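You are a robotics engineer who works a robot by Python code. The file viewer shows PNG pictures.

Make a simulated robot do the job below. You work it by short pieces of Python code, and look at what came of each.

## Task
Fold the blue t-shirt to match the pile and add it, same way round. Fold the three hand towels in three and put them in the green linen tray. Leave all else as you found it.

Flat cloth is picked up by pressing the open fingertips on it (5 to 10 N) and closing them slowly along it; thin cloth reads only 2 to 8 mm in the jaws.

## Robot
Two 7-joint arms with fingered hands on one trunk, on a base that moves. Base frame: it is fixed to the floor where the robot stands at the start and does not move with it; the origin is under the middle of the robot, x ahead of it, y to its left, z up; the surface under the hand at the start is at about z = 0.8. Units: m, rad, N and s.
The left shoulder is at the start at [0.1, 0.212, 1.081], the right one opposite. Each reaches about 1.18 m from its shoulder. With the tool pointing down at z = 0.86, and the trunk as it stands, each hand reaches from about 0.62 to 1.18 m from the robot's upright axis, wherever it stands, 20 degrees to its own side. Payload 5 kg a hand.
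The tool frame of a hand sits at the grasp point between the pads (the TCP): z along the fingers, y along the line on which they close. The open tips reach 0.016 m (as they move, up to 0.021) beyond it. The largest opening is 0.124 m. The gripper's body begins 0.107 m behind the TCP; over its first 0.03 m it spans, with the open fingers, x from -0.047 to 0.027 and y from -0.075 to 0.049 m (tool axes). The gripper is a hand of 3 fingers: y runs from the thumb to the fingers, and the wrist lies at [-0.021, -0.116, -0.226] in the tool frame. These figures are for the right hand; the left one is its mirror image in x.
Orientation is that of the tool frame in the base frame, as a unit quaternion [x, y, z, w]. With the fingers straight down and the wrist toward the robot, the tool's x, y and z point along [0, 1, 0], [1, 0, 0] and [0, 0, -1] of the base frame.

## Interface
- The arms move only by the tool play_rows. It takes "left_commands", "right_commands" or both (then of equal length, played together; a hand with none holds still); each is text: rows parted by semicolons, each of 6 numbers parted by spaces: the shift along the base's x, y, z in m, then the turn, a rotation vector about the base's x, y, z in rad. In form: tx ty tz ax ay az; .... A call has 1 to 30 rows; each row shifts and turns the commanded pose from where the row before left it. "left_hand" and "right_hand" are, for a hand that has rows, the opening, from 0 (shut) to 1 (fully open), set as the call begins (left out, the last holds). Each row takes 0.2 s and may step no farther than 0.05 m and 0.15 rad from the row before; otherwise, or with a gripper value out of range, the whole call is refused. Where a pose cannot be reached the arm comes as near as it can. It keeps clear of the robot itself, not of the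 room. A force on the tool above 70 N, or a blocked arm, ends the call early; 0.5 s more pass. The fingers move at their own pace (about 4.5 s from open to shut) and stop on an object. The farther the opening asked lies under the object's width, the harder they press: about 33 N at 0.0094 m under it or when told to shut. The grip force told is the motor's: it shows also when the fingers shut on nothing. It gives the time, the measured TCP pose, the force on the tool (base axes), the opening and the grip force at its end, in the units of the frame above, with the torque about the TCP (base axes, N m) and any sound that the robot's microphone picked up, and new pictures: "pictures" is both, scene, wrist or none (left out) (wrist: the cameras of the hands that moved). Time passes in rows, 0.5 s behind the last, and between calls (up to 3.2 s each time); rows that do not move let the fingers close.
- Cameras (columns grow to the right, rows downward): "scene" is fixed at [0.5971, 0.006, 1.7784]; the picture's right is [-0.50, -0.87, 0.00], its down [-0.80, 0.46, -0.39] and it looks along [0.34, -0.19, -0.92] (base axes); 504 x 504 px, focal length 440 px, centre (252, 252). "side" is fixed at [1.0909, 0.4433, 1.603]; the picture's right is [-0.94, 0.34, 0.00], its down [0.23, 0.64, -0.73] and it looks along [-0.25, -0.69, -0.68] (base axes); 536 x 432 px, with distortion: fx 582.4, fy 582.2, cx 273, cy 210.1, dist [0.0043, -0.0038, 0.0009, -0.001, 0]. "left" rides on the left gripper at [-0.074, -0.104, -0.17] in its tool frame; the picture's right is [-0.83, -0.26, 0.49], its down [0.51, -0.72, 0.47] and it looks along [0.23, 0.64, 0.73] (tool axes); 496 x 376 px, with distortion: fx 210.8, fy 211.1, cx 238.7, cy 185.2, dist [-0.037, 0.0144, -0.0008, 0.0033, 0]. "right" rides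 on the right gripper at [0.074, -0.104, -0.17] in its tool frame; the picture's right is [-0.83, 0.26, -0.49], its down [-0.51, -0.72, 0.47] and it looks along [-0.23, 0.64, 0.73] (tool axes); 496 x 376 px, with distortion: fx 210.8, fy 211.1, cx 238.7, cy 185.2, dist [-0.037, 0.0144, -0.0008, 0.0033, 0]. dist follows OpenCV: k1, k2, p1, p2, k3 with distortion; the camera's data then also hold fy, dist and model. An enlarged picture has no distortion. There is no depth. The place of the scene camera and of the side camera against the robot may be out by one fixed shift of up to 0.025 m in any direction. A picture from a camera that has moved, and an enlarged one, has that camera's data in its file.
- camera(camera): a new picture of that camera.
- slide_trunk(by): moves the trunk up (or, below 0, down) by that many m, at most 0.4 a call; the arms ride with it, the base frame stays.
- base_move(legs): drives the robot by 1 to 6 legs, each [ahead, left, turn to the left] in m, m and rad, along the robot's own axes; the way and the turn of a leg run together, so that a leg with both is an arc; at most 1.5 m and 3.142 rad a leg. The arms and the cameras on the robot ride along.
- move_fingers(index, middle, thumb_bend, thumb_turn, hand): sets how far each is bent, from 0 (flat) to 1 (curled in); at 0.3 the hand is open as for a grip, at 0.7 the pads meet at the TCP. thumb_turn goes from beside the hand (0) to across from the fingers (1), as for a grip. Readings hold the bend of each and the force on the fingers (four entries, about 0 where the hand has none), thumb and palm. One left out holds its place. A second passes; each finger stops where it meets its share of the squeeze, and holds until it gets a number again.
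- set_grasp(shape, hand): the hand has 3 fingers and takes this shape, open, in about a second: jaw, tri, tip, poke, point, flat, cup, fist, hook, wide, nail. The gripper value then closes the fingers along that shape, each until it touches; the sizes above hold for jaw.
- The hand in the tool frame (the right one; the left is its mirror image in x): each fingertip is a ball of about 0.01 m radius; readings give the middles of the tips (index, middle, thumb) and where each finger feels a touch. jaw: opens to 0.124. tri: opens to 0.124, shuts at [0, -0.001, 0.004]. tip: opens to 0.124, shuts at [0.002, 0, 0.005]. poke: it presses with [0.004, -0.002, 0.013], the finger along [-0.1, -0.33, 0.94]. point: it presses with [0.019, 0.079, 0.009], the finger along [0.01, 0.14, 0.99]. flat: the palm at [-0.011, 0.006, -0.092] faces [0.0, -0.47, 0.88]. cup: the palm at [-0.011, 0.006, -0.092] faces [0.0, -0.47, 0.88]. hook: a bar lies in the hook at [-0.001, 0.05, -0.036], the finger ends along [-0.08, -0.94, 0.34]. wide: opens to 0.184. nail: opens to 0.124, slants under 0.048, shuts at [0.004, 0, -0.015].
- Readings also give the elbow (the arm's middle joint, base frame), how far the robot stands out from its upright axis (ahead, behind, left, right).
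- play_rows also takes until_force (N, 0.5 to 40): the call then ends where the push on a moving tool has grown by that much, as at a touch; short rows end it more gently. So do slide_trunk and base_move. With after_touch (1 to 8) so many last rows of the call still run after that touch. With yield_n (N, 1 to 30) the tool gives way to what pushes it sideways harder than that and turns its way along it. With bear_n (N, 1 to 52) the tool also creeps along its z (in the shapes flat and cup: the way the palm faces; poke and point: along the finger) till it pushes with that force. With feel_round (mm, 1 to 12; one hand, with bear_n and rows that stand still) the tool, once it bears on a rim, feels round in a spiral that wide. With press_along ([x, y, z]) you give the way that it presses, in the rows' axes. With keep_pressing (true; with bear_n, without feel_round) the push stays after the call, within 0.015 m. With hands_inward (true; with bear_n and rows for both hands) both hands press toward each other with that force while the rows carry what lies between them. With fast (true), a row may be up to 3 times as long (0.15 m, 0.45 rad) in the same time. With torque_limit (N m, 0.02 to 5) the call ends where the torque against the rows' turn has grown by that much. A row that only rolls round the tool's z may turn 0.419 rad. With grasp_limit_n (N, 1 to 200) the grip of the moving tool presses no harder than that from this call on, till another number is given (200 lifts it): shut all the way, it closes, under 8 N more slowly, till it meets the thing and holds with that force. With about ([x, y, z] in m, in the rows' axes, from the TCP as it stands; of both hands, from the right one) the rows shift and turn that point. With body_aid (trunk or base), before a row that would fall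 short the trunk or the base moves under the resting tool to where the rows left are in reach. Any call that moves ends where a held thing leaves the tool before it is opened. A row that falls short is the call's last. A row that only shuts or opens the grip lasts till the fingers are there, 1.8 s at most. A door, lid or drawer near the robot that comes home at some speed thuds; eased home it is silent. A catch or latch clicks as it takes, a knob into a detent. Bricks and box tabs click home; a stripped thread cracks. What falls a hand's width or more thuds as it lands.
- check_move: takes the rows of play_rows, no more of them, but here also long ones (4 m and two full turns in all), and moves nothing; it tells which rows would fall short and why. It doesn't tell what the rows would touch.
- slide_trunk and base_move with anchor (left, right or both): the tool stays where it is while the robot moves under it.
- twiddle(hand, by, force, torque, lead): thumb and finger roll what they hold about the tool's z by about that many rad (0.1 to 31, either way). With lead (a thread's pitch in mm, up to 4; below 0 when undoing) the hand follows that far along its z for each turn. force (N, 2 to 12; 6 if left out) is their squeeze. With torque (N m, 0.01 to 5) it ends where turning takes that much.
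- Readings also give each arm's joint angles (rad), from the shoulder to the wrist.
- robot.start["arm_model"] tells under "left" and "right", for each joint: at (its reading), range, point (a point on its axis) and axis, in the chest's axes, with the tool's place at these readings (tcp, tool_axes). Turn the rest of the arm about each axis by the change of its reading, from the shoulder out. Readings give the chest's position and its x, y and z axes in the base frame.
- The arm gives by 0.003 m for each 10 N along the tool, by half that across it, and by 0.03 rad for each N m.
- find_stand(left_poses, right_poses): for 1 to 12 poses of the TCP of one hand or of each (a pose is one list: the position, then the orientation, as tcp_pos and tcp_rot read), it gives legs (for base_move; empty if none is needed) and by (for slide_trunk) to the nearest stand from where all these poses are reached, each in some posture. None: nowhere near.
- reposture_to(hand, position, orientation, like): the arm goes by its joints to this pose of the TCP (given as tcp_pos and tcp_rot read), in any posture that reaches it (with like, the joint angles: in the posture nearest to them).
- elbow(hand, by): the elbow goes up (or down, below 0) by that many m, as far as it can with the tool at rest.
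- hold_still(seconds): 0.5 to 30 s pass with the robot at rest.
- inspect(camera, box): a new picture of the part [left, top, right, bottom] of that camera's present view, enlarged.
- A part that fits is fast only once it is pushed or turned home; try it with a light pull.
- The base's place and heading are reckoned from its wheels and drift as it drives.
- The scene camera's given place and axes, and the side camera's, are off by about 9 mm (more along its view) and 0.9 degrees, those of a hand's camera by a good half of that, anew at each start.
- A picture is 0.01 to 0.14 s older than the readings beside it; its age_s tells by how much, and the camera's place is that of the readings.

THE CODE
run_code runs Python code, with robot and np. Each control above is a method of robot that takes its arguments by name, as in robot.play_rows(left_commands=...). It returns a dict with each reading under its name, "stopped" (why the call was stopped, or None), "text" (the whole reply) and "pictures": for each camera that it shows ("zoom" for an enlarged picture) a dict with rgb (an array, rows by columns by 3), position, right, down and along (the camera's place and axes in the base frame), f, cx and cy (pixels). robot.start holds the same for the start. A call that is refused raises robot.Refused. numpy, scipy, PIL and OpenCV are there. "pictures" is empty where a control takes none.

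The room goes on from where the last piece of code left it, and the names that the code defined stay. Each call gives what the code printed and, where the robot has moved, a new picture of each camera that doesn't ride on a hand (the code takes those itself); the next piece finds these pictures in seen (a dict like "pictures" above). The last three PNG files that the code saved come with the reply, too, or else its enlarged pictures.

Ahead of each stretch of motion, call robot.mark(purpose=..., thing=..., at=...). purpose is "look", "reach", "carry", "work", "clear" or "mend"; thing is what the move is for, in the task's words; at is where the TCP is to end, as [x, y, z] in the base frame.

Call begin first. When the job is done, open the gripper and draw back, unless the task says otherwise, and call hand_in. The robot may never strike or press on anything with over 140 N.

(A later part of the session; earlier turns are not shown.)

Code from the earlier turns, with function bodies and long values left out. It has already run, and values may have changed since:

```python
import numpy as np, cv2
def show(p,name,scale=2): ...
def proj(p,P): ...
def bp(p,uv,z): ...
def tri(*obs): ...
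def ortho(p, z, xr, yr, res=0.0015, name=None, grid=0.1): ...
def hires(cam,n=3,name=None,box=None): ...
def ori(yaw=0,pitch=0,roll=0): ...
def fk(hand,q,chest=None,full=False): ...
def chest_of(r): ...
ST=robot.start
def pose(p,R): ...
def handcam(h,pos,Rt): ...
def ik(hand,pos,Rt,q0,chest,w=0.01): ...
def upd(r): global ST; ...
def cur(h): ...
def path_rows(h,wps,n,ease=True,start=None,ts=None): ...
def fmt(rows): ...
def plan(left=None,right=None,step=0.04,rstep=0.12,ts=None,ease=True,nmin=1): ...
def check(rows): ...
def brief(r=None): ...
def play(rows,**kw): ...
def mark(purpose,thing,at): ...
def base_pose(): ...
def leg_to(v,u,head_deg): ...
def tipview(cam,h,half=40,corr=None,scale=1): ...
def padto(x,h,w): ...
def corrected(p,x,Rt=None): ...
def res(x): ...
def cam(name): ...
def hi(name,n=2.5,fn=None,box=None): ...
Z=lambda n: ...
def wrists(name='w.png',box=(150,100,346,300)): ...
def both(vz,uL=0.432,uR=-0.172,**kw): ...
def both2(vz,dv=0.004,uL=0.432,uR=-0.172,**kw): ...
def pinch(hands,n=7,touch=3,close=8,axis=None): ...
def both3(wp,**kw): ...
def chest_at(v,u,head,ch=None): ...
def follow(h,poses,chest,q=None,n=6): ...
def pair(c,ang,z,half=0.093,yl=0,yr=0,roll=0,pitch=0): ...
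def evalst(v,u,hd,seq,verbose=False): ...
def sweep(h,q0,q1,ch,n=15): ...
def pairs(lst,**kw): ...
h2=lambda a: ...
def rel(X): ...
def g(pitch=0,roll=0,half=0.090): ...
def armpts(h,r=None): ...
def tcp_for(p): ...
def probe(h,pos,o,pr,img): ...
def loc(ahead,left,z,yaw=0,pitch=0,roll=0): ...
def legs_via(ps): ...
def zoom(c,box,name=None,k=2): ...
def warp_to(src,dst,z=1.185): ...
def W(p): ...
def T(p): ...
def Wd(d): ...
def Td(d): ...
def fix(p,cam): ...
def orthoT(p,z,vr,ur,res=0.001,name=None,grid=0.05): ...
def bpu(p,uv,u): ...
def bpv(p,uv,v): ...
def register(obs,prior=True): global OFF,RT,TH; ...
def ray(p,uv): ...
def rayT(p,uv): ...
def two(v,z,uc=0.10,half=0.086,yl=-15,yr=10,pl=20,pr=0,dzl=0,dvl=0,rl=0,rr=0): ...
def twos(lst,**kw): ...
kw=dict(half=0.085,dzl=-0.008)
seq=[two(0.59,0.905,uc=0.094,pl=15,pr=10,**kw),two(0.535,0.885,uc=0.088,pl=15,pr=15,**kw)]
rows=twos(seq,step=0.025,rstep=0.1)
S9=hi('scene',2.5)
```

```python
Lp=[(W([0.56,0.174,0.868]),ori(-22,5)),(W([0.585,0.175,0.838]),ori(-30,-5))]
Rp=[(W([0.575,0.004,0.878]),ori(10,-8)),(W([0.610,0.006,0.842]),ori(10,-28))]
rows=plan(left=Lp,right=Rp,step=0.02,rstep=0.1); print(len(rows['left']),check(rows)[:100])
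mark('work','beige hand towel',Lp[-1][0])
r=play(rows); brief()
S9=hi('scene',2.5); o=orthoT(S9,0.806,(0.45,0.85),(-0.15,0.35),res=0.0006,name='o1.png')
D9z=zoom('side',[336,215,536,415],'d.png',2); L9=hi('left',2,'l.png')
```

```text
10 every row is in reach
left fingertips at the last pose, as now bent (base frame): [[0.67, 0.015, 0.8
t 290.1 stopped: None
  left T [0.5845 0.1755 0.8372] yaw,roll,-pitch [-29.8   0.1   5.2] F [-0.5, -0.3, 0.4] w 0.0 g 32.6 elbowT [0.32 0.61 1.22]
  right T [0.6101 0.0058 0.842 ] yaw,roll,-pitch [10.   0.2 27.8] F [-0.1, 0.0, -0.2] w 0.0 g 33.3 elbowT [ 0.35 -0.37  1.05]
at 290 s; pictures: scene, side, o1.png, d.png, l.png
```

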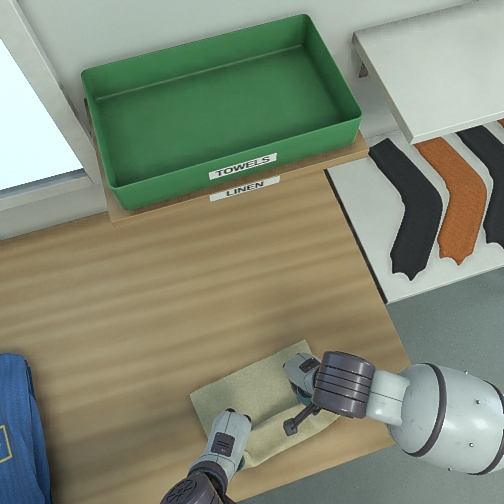

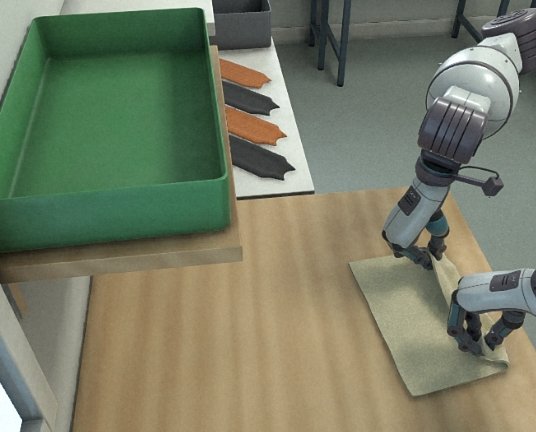

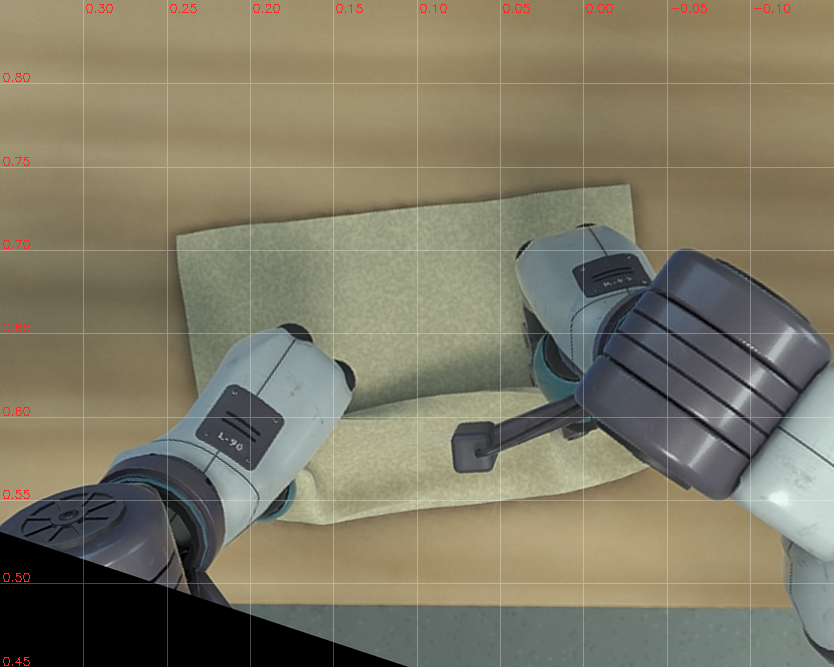

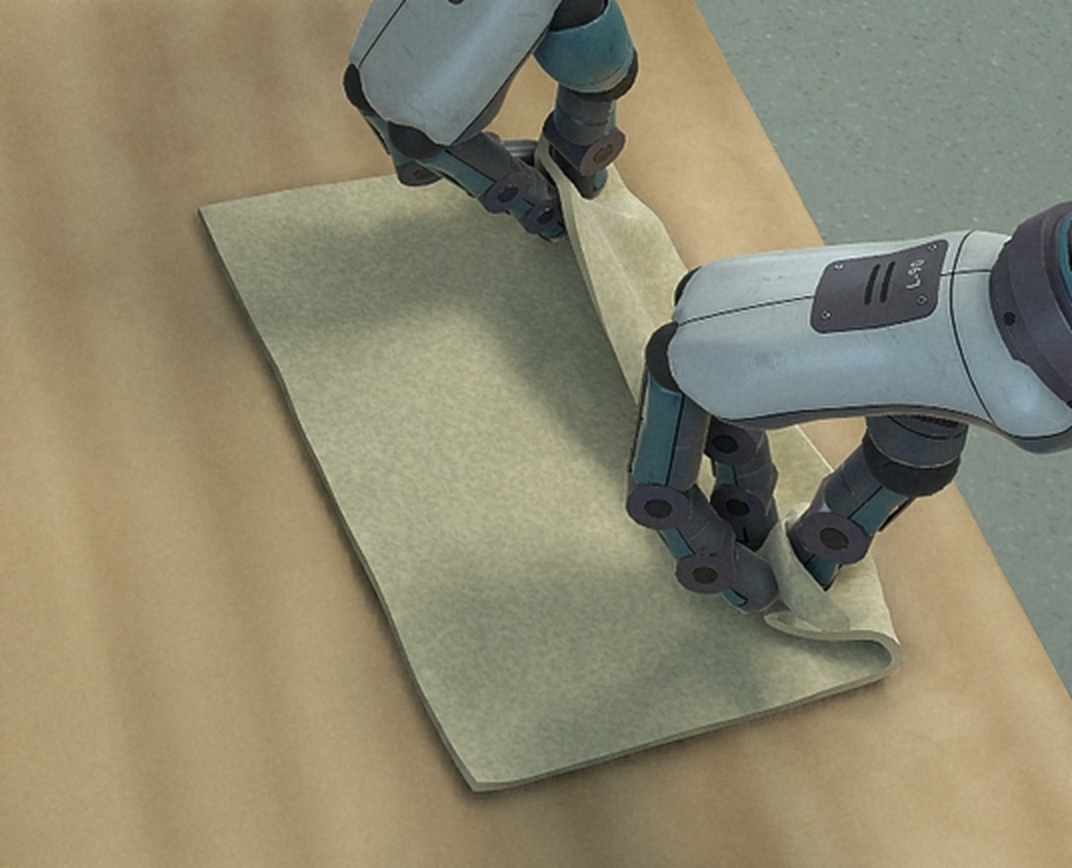

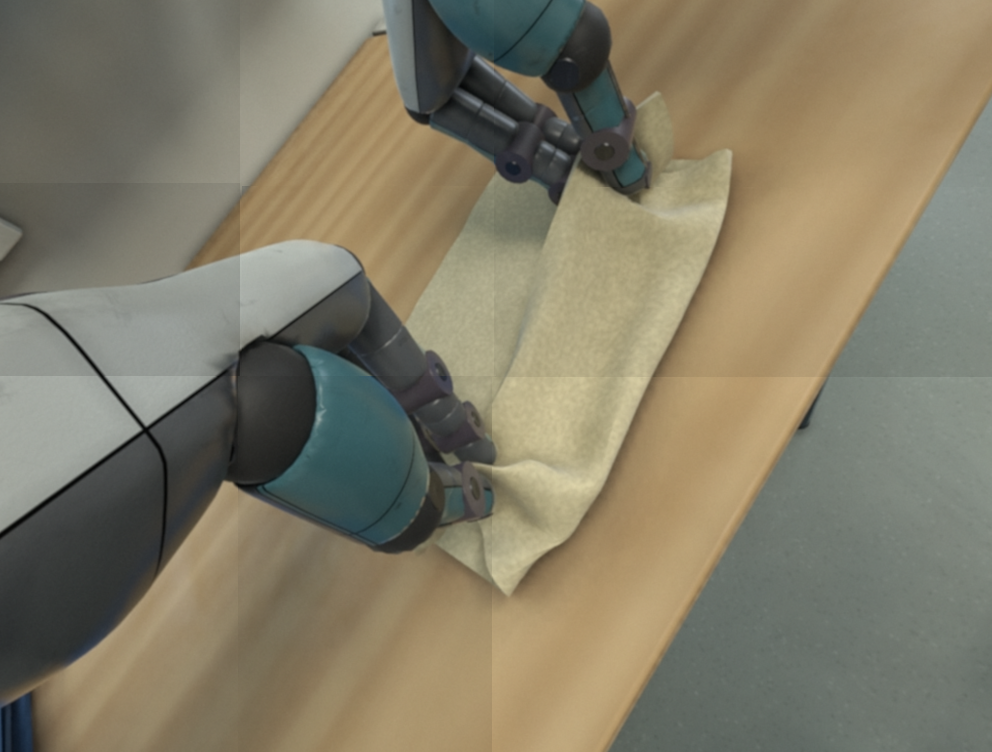

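```python
mark('clear','beige hand towel',W([0.64,0.19,0.89]))
Lp=[(W([0.590,0.179,0.834]),ori(-30,-5))]; Rp=[(W([0.617,0.004,0.842]),ori(10,-28))]
r=play(plan(left=Lp,right=Rp,nmin=6),left_hand=0.36,right_hand=0.36); brief()
D9z=zoom('side',[336,215,536,415],'d0.png',2)
Lp=[(W([0.60,0.185,0.865]),ori(-26,-3)),(W([0.645,0.195,0.885]),ori(-10,0))]; Rp=[(W([0.64,0.003,0.87]),ori(11,-24)),(W([0.68,0.008,0.885]),ori(15,-4))]
r=play(plan(left=Lp,right=Rp,step=0.025,rstep=0.1)); brief()
S9=hi('scene',2.5); o=orthoT(S9,0.806,(0.45,0.85),(-0.15,0.35),res=0.0006,name='o1.png')
D9z=zoom('side',[336,215,536,415],'d.png',2)
```

```text
t 292.4 stopped: None
  left T [0.5902 0.1786 0.8344] yaw,roll,-pitch [-29.8   0.1   5.3] F [0.0, -0.1, 0.3] w 0.0452 g 0.0 elbowT [0.32 0.61 1.21]
  right T [0.617  0.0038 0.8415] yaw,roll,-pitch [10.  -0.3 28. ] F [-0.2, -0.2, -0.1] w 0.0464 g 0.0 elbowT [ 0.35 -0.36  1.05]
t 294.6 stopped: None
  left T [0.6454 0.1954 0.8847] yaw,roll,-pitch [-10.1   0.1  -0.3] F [0.1, 0.0, 0.7] w 0.0452 g 0.1 elbowT [0.32 0.61 1.22]
  right T [0.6802 0.0076 0.8859] yaw,roll,-pitch [15.1  0.2  4. ] F [-0.1, -0.2, 0.1] w 0.0464 g 0.0 elbowT [ 0.34 -0.4   1.06]
at 295 s; pictures: scene, side, d0.png, o1.png, d.png
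```

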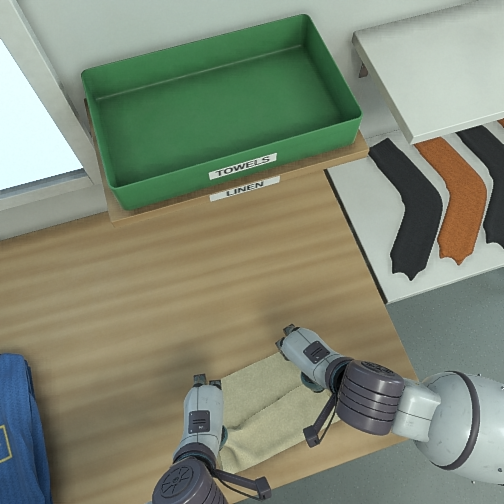

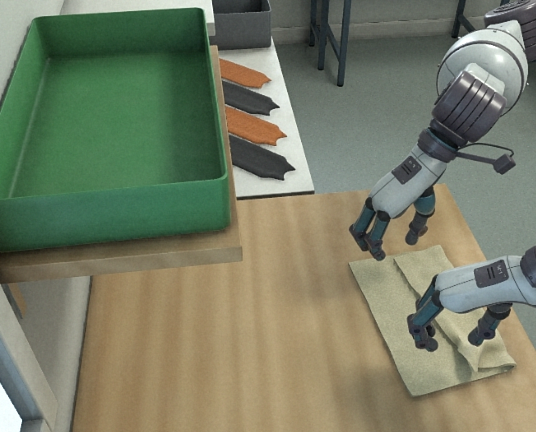

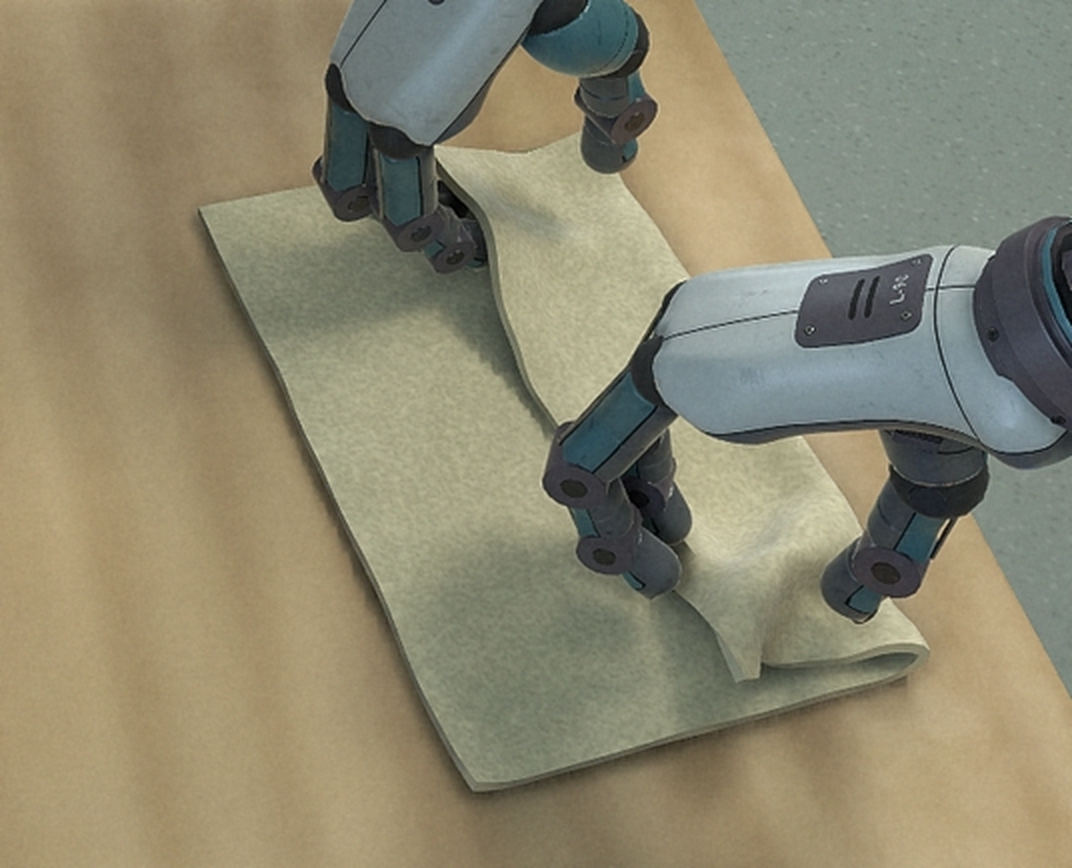

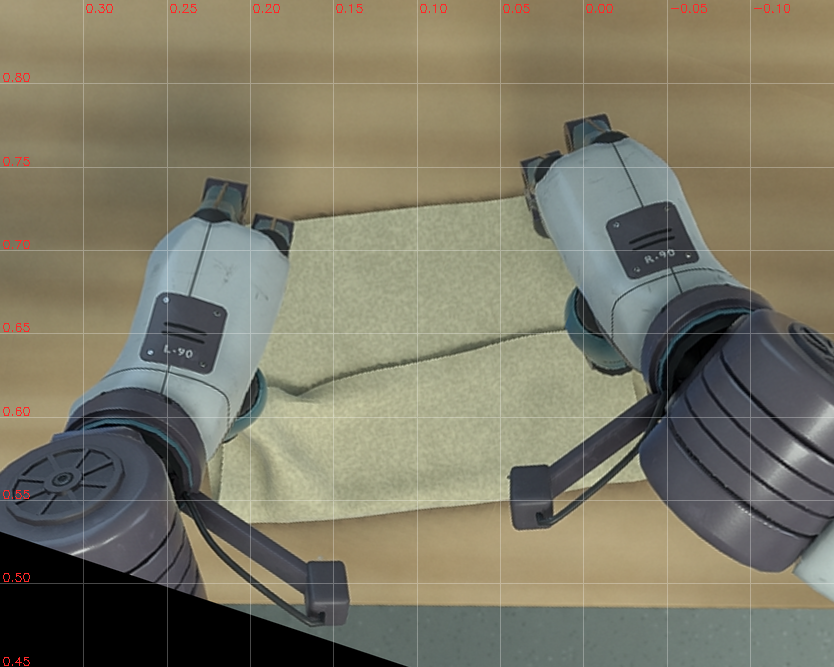

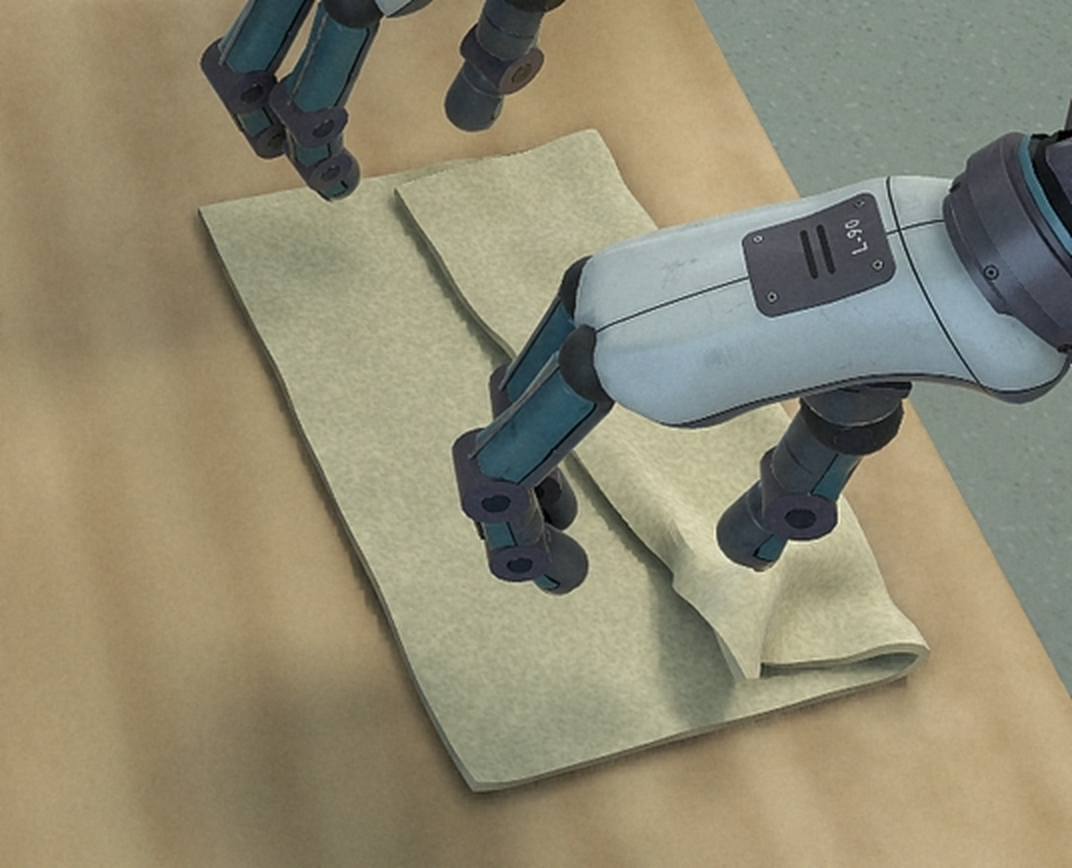

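```python
L9=hi('left',2,'l.png'); R9=hi('right',2,'r.png')
o=orthoT(D9z,0.806,(0.48,0.78),(-0.08,0.28),res=0.0005,name='o1.png')
```

```text
at 295 s; pictures: l.png, r.png, o1.png
```

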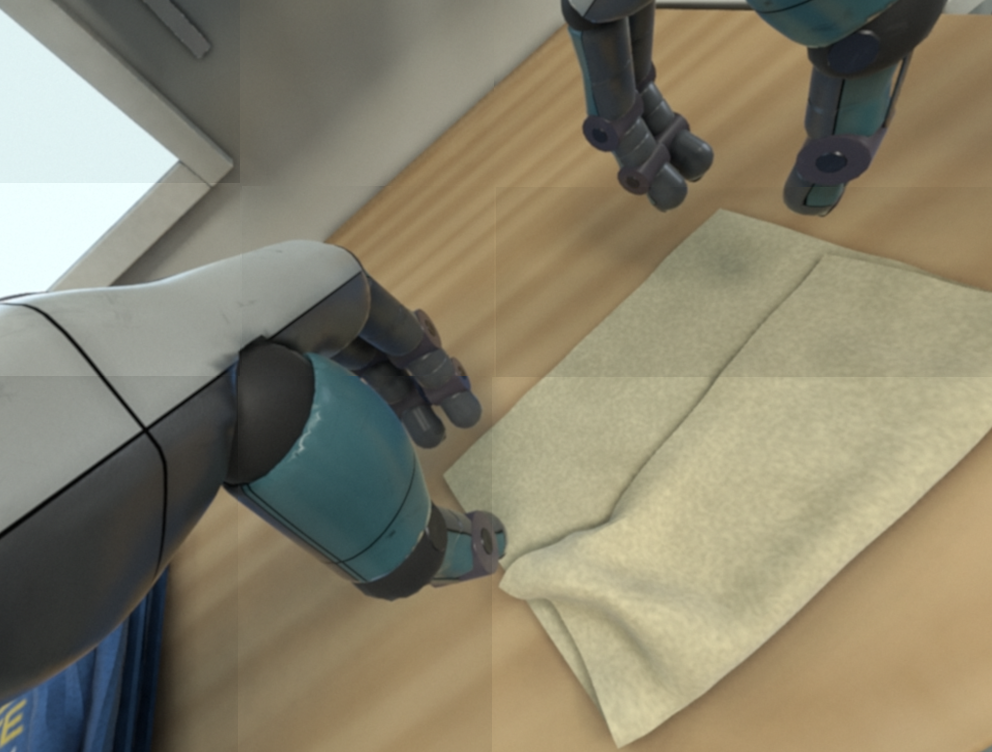

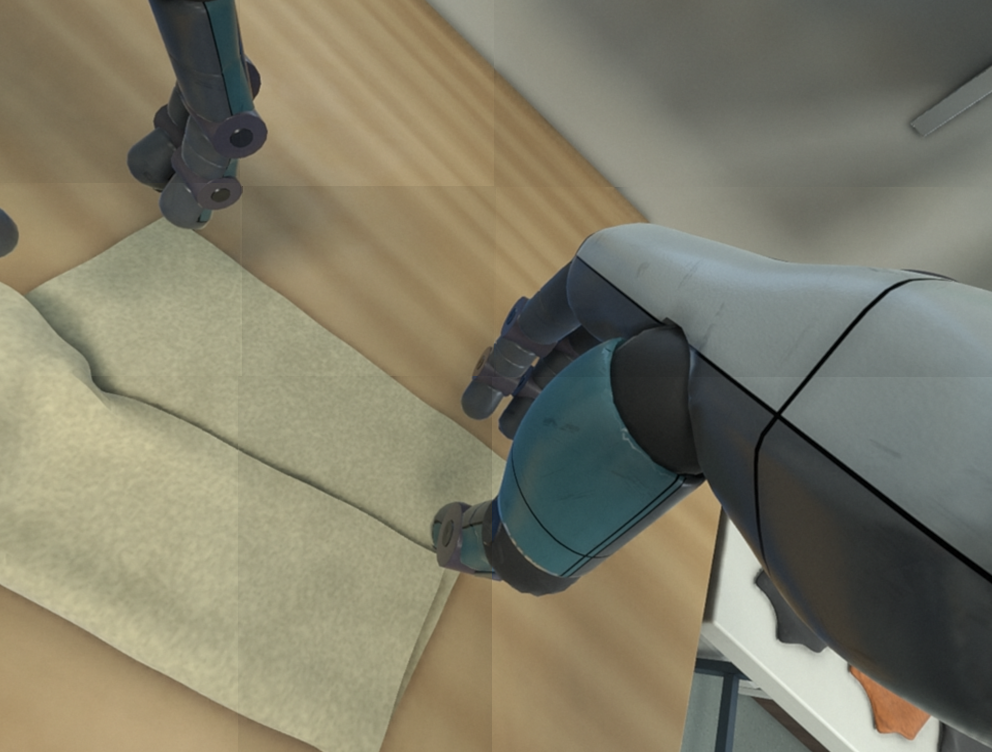

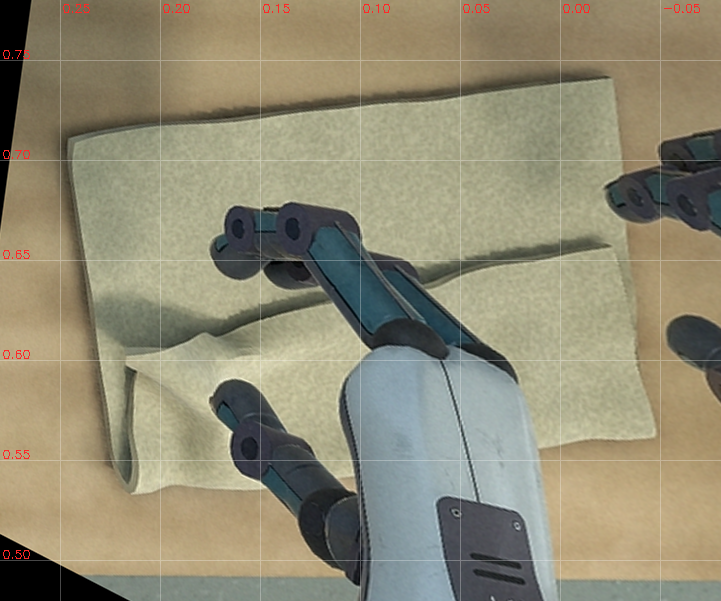

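```python
class TF:
    def __init__(s,fl,fr):
        s.o=np.array(fl,float); d=np.array(fr,float)-s.o; s.w=np.linalg.norm(d); s.eb=d/s.w; s.ea=np.array([s.eb[1],-s.eb[0]]); s.ang=np.degrees(np.arctan2(-s.ea[1],-s.ea[0]))
    def __call__(s,a,b,z): return W(np.r_[s.o+a*s.ea+b*s.eb,z])
    def ab(s,p): p=np.array(p[:2])-s.o; return np.array([p@s.ea,p@s.eb]).round(4)
    def two(s,a,z,bl,br,pitch=0,toe=9,dal=0,dzl=0): return (s(a+dal,bl,z+dzl),ori(s.ang-toe,pitch)),(s(a,br,z),ori(s.ang+toe,pitch))
F=TF((0.709,0.245),(0.741,-0.026)); print(F.w,F.ang,F.ea)
seq=[F.two(0.036,0.86,0.045,0.229),F.two(0.034,0.827,0.045,0.229)]
rows=twos(seq,step=0.025); print(check(rows)[:60])
fold=[F.two(0.04,0.85,0.046,0.228,pitch=10),F.two(0.07,0.868,0.047,0.227,pitch=25),F.two(0.105,0.862,0.047,0.227,pitch=40),F.two(0.125,0.848,0.047,0.227,pitch=48)]
print(check(twos(seq+fold))[:500])
```

```text
0.2728827587078378 6.734369360106193 [-0.9931 -0.1173]
every row is in reach
left fingertips at the last pose, as n
every row is in reach
left fingertips at the last pose, as now bent (base frame): [[0.702, 0.016, 0.868], [0.708, 0.038, 0.869], [0.662, 0.038, 0.821]]
right fingertips at the last pose, as now bent (base frame): [[0.677, -0.138, 0.868], [0.676, -0.162, 0.869], [0.632, -0.146, 0.821]]
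at 295 s; pictures: scene, side
```

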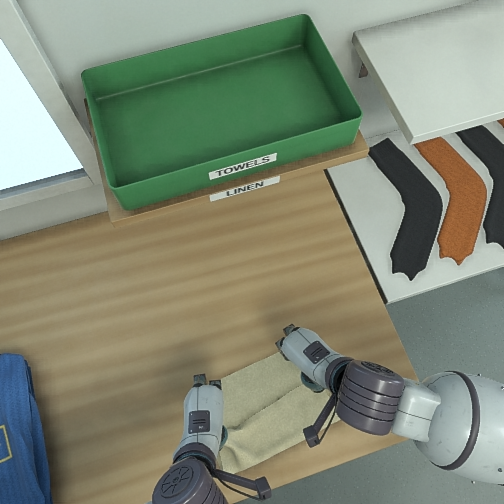

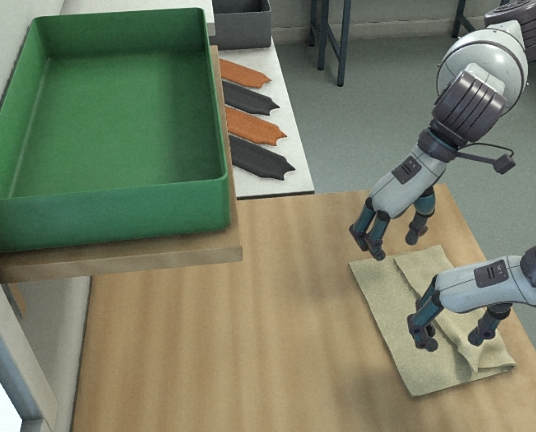

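```python
mark('reach','beige hand towel',seq[-1][0][0])
r=play(rows)
r=pinch(['left','right'],n=7,touch=3,close=6)
D9z=zoom('side',[320,215,520,415],'d.png',2); L9=hi('left',2,'l.png'); R9=hi('right',2,'r.png')
```

```text
touch [('left', array([0.6801, 0.1963, 0.8186]), [-0.4, -0.5, 0.8]), ('right', array([0.7022, 0.0133, 0.8181]), [-0.1, -0.4, 0.0])]
pinch [('left', array([0.6803, 0.1968, 0.8135]), [0.0, 0.5, 6.8], 0.0, 32.8), ('right', array([0.702 , 0.0138, 0.8156]), [-0.4, -1.6, 6.8], 0.0, 33.0)]
at 301 s; pictures: scene, side, d.png, l.png, r.png
```

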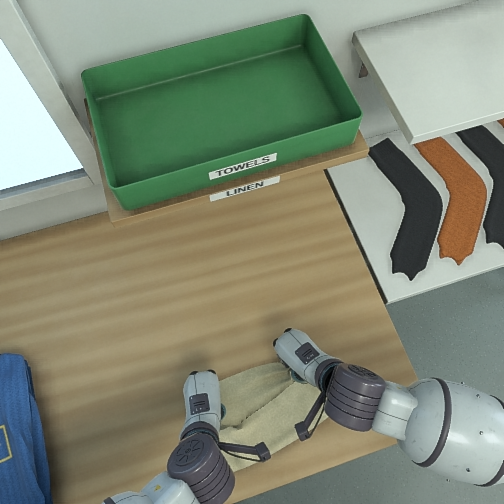

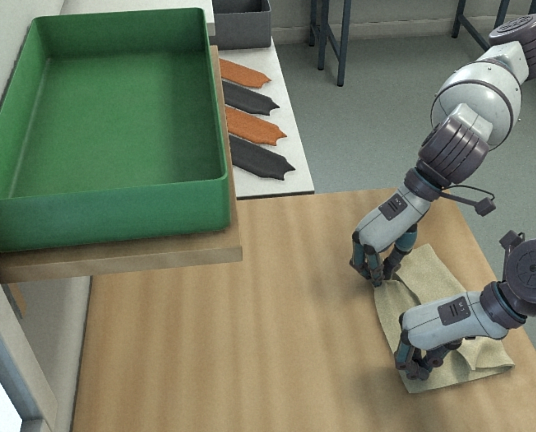

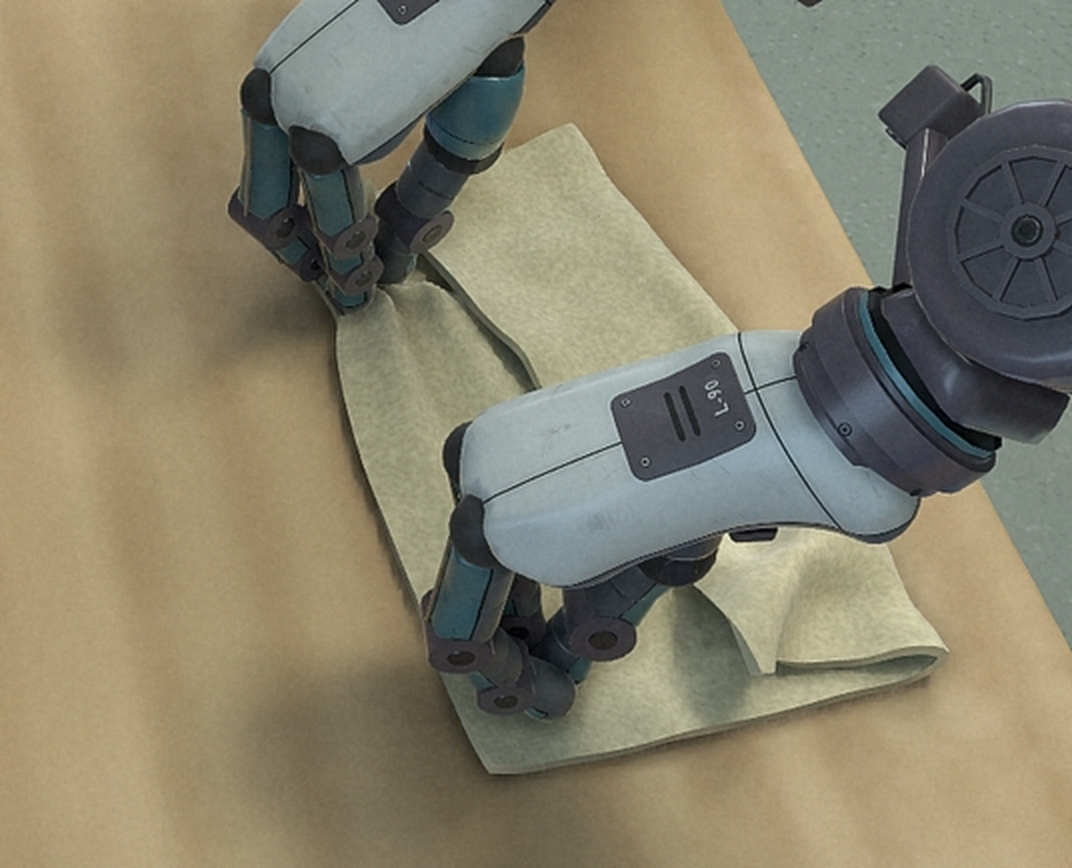

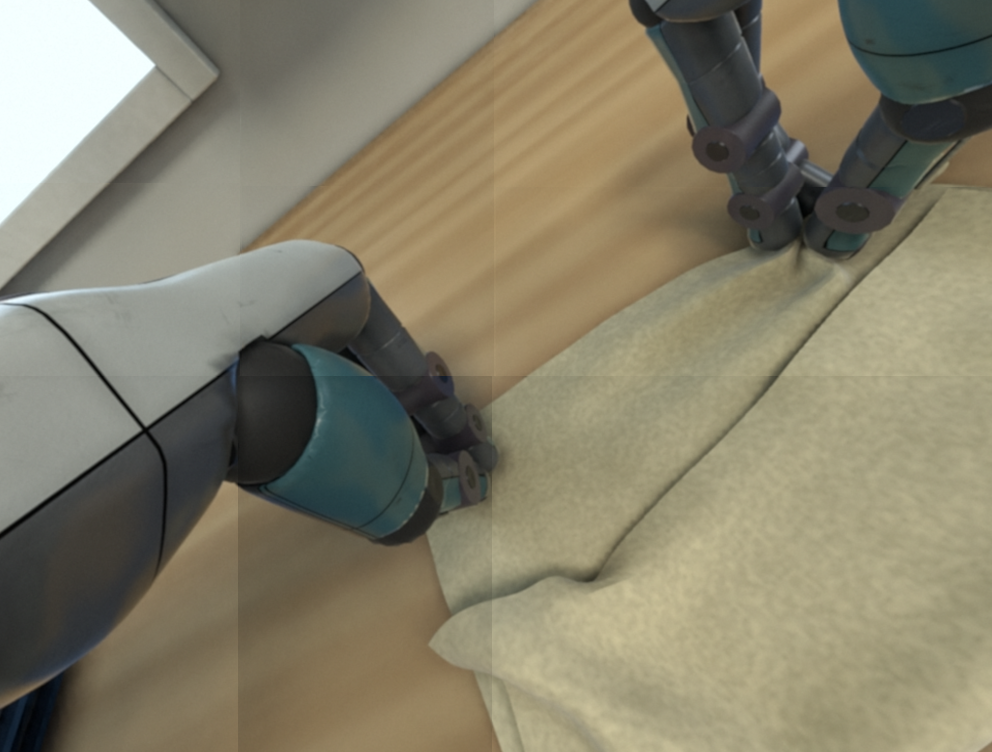

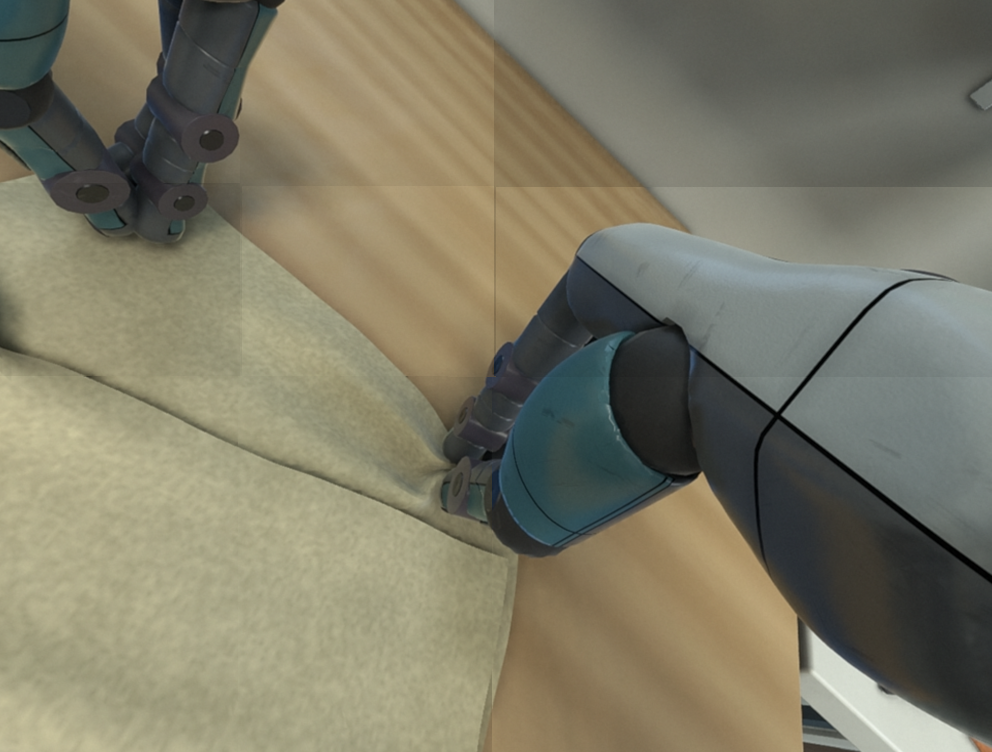

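```python
def pinch(hands,n=7,touch=4,close=8,axis=None):
    kw={} if axis is None else dict(press_along=axis)
    for i in range(3):
        r=play({h:Z(touch if i==0 else 2) for h in hands},bear_n=n,**kw)
        print('touch',[(h,T(r[h+'_tcp_pos']).round(4),r[h+'_ft_force']) for h in hands])
        if all(r[h+'_ft_force'][2]>0.6*n for h in hands): break
    r=play({h:Z(close) for h in hands},bear_n=n,**{h+'_hand':0 for h in hands},**kw)
    print('pinch',[(h,T(r[h+'_tcp_pos']).round(4),r[h+'_ft_force'],r[h+'_grip_width'],r[h+'_grasp_force'],r[h+'_bend']) for h in hands])
    return r
mark('mend','beige hand towel',F(0.037,0.045,0.815))
r=play(plan(left=[(F(0.037,0.045,0.824),ori(F.ang-9))],nmin=1))
r=play({'left':Z(5)},left_hand=0.42); brief()
r=pinch(['left'],n=7)
D9z=zoom('side',[320,215,520,415],'d.png',2); L9=hi('left',2,'l.png'); R9=hi('right',2,'r.png')
```

```text
t 304.6 stopped: None
  left T [0.6775 0.1956 0.8203] yaw,roll,-pitch [-2.   0.1  0.1] F [0.0, 0.0, 0.6] w 0.0509 g 0.1 elbowT [0.34 0.58 1.18]
  right T [0.702  0.0138 0.8156] yaw,roll,-pitch [15.7 -0.2  0.2] F [-1.5, -1.4, 7.3] w 0.0 g 33.0 elbowT [ 0.32 -0.39  1.02]
touch [('left', array([0.6782, 0.1956, 0.8144]), [-0.4, 0.2, 6.0])]
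pinch [('left', array([0.6784, 0.1956, 0.8145]), [-0.4, 0.5, 7.0], 0.0, 32.5, [0.7, 0.71, 0.66, 1.0])]
at 311 s; pictures: scene, side, d.png, l.png, r.png
```

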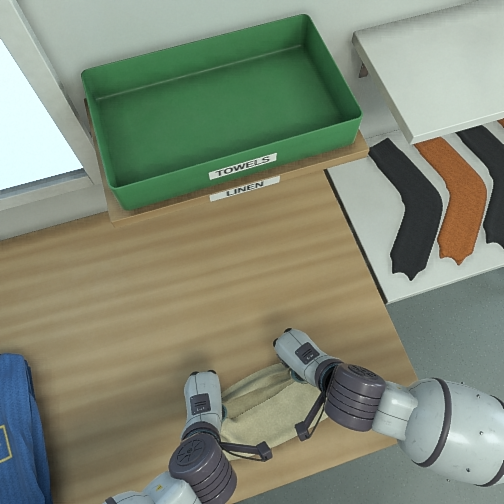

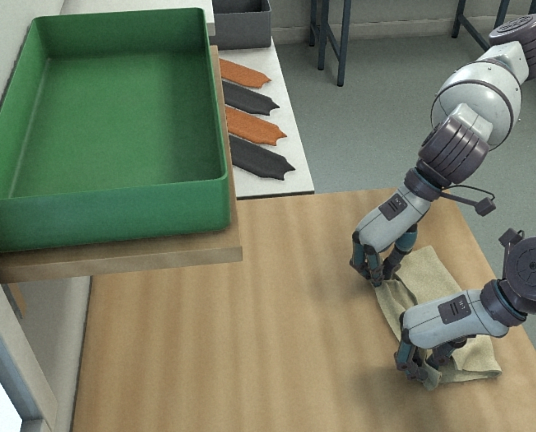

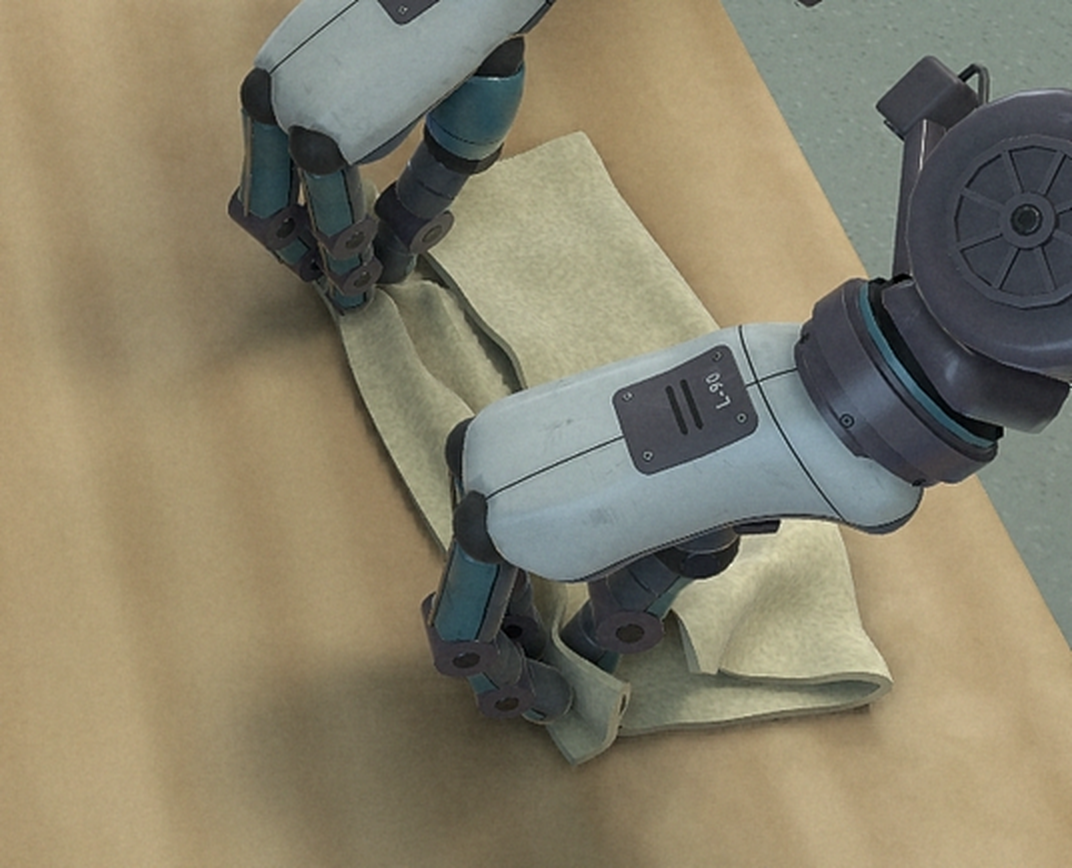

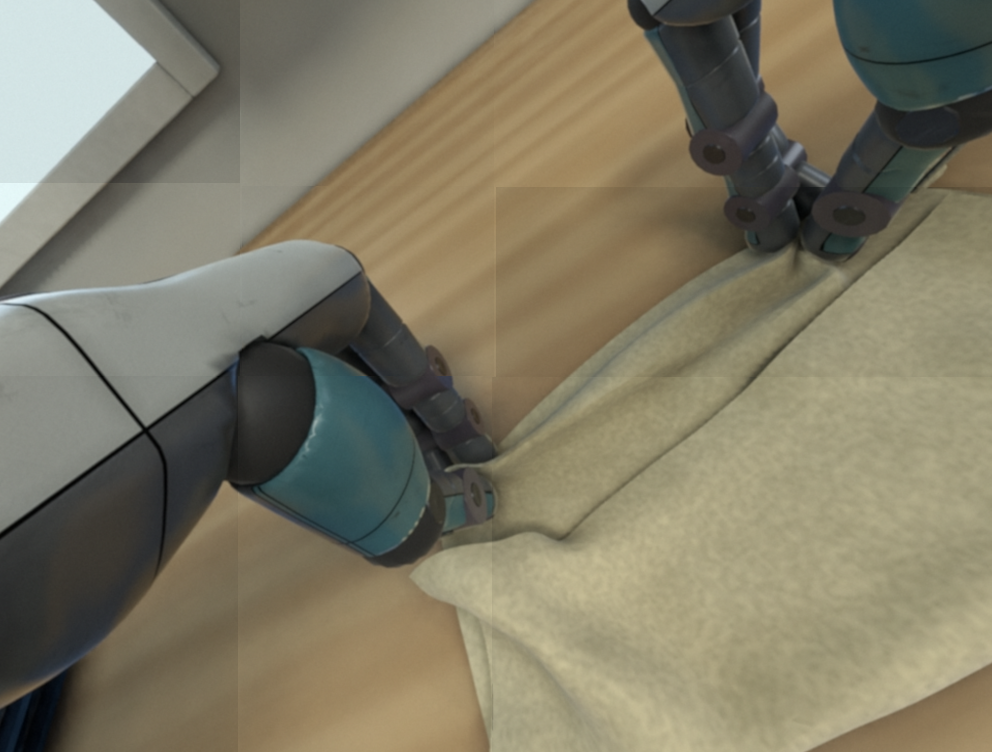

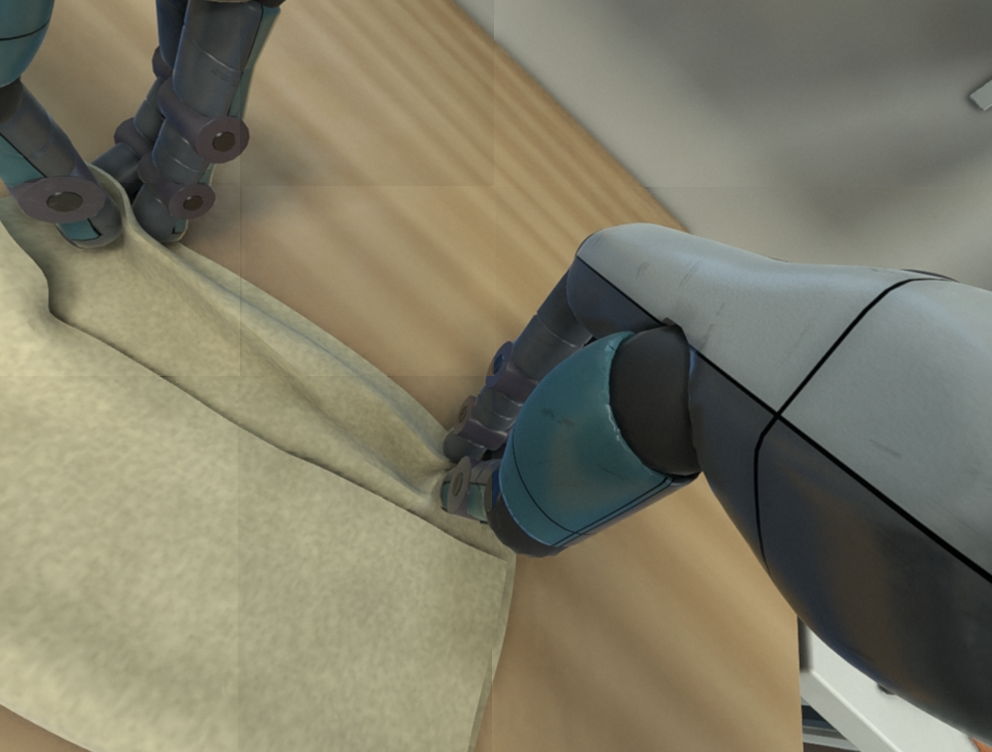

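```python
print(ST['right_bend'],ST['right_fingertips'],ST['left_fingertips'])
z1=zoom('left',[360,70,440,140],'l.png',2)
z2=zoom('side',[350,245,410,305],'d.png',2)
```

```text
[0.7, 0.72, 0.67, 1.0] [[0.0094, 0.0039, 0.0055], [-0.0113, 0.0009, 0.0047], [0.0015, -0.0164, 0.0046]] [[-0.0089, 0.0049, 0.0052], [0.0148, 0.0029, 0.0059], [-0.0014, -0.0153, 0.0034]]
at 311 s; pictures: l.png, d.png
```

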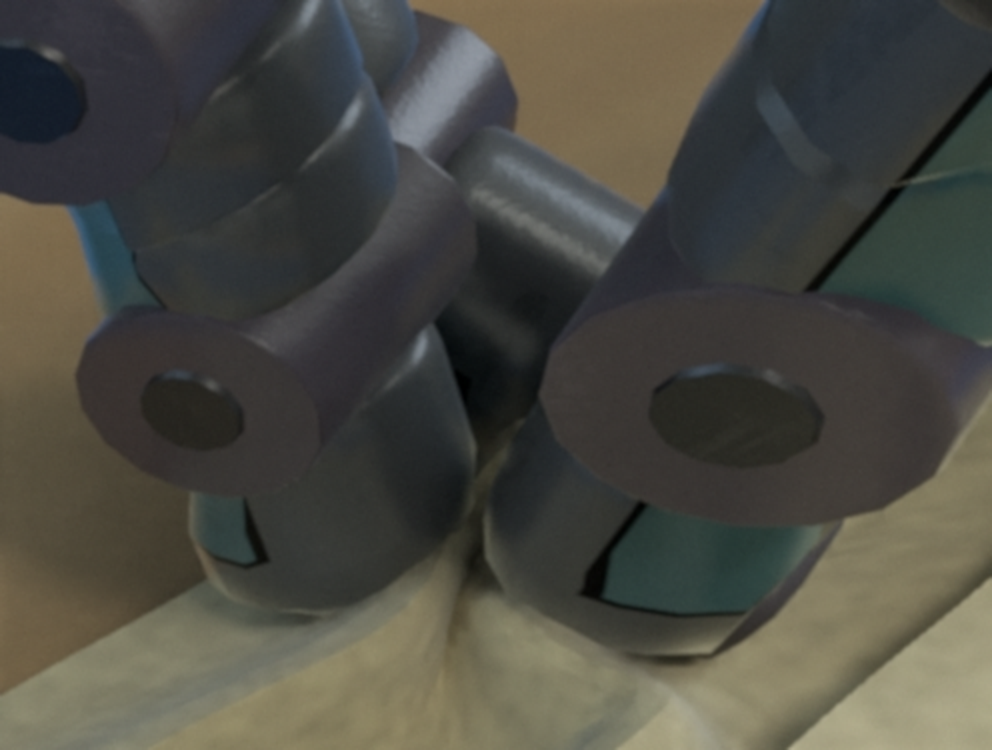

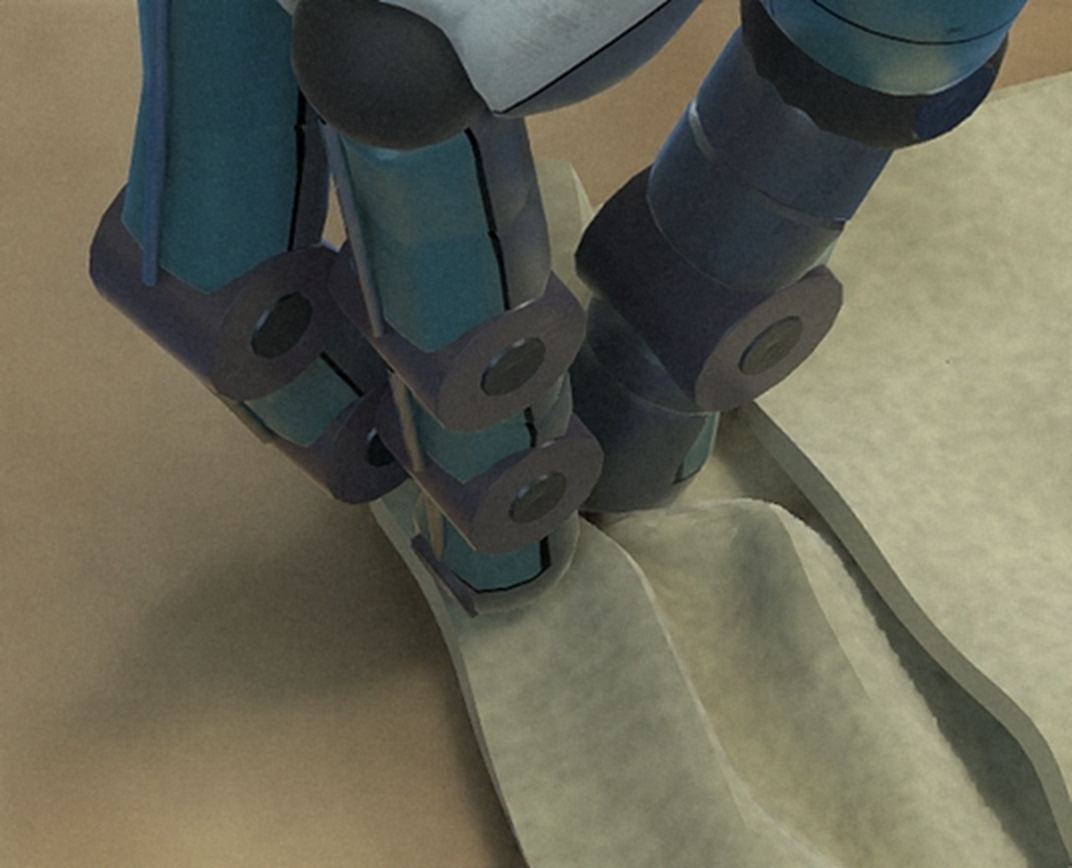

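```python
mark('work','beige hand towel',F(0.125,0.047,0.848))
r=play(twos([F.two(0.04,0.848,0.046,0.228,pitch=10)],step=0.015)); brief()
D9z=zoom('side',[320,215,520,415],'d.png',2); L9=hi('left',2,'l.png')
```

```text
t 312.2 stopped: None
  left T [0.6738 0.195  0.8446] yaw,roll,-pitch [-2.2 -0.1 -9.5] F [-0.5, -0.6, -0.1] w 0.0 g 33.4 elbowT [0.32 0.6  1.17]
  right T [0.696  0.0141 0.8438] yaw,roll,-pitch [15.9 -0.1 -9.7] F [-0.4, -0.2, 0.1] w 0.0 g 32.6 elbowT [ 0.3  -0.41  1.02]
at 313 s; pictures: scene, side, d.png, l.png
```

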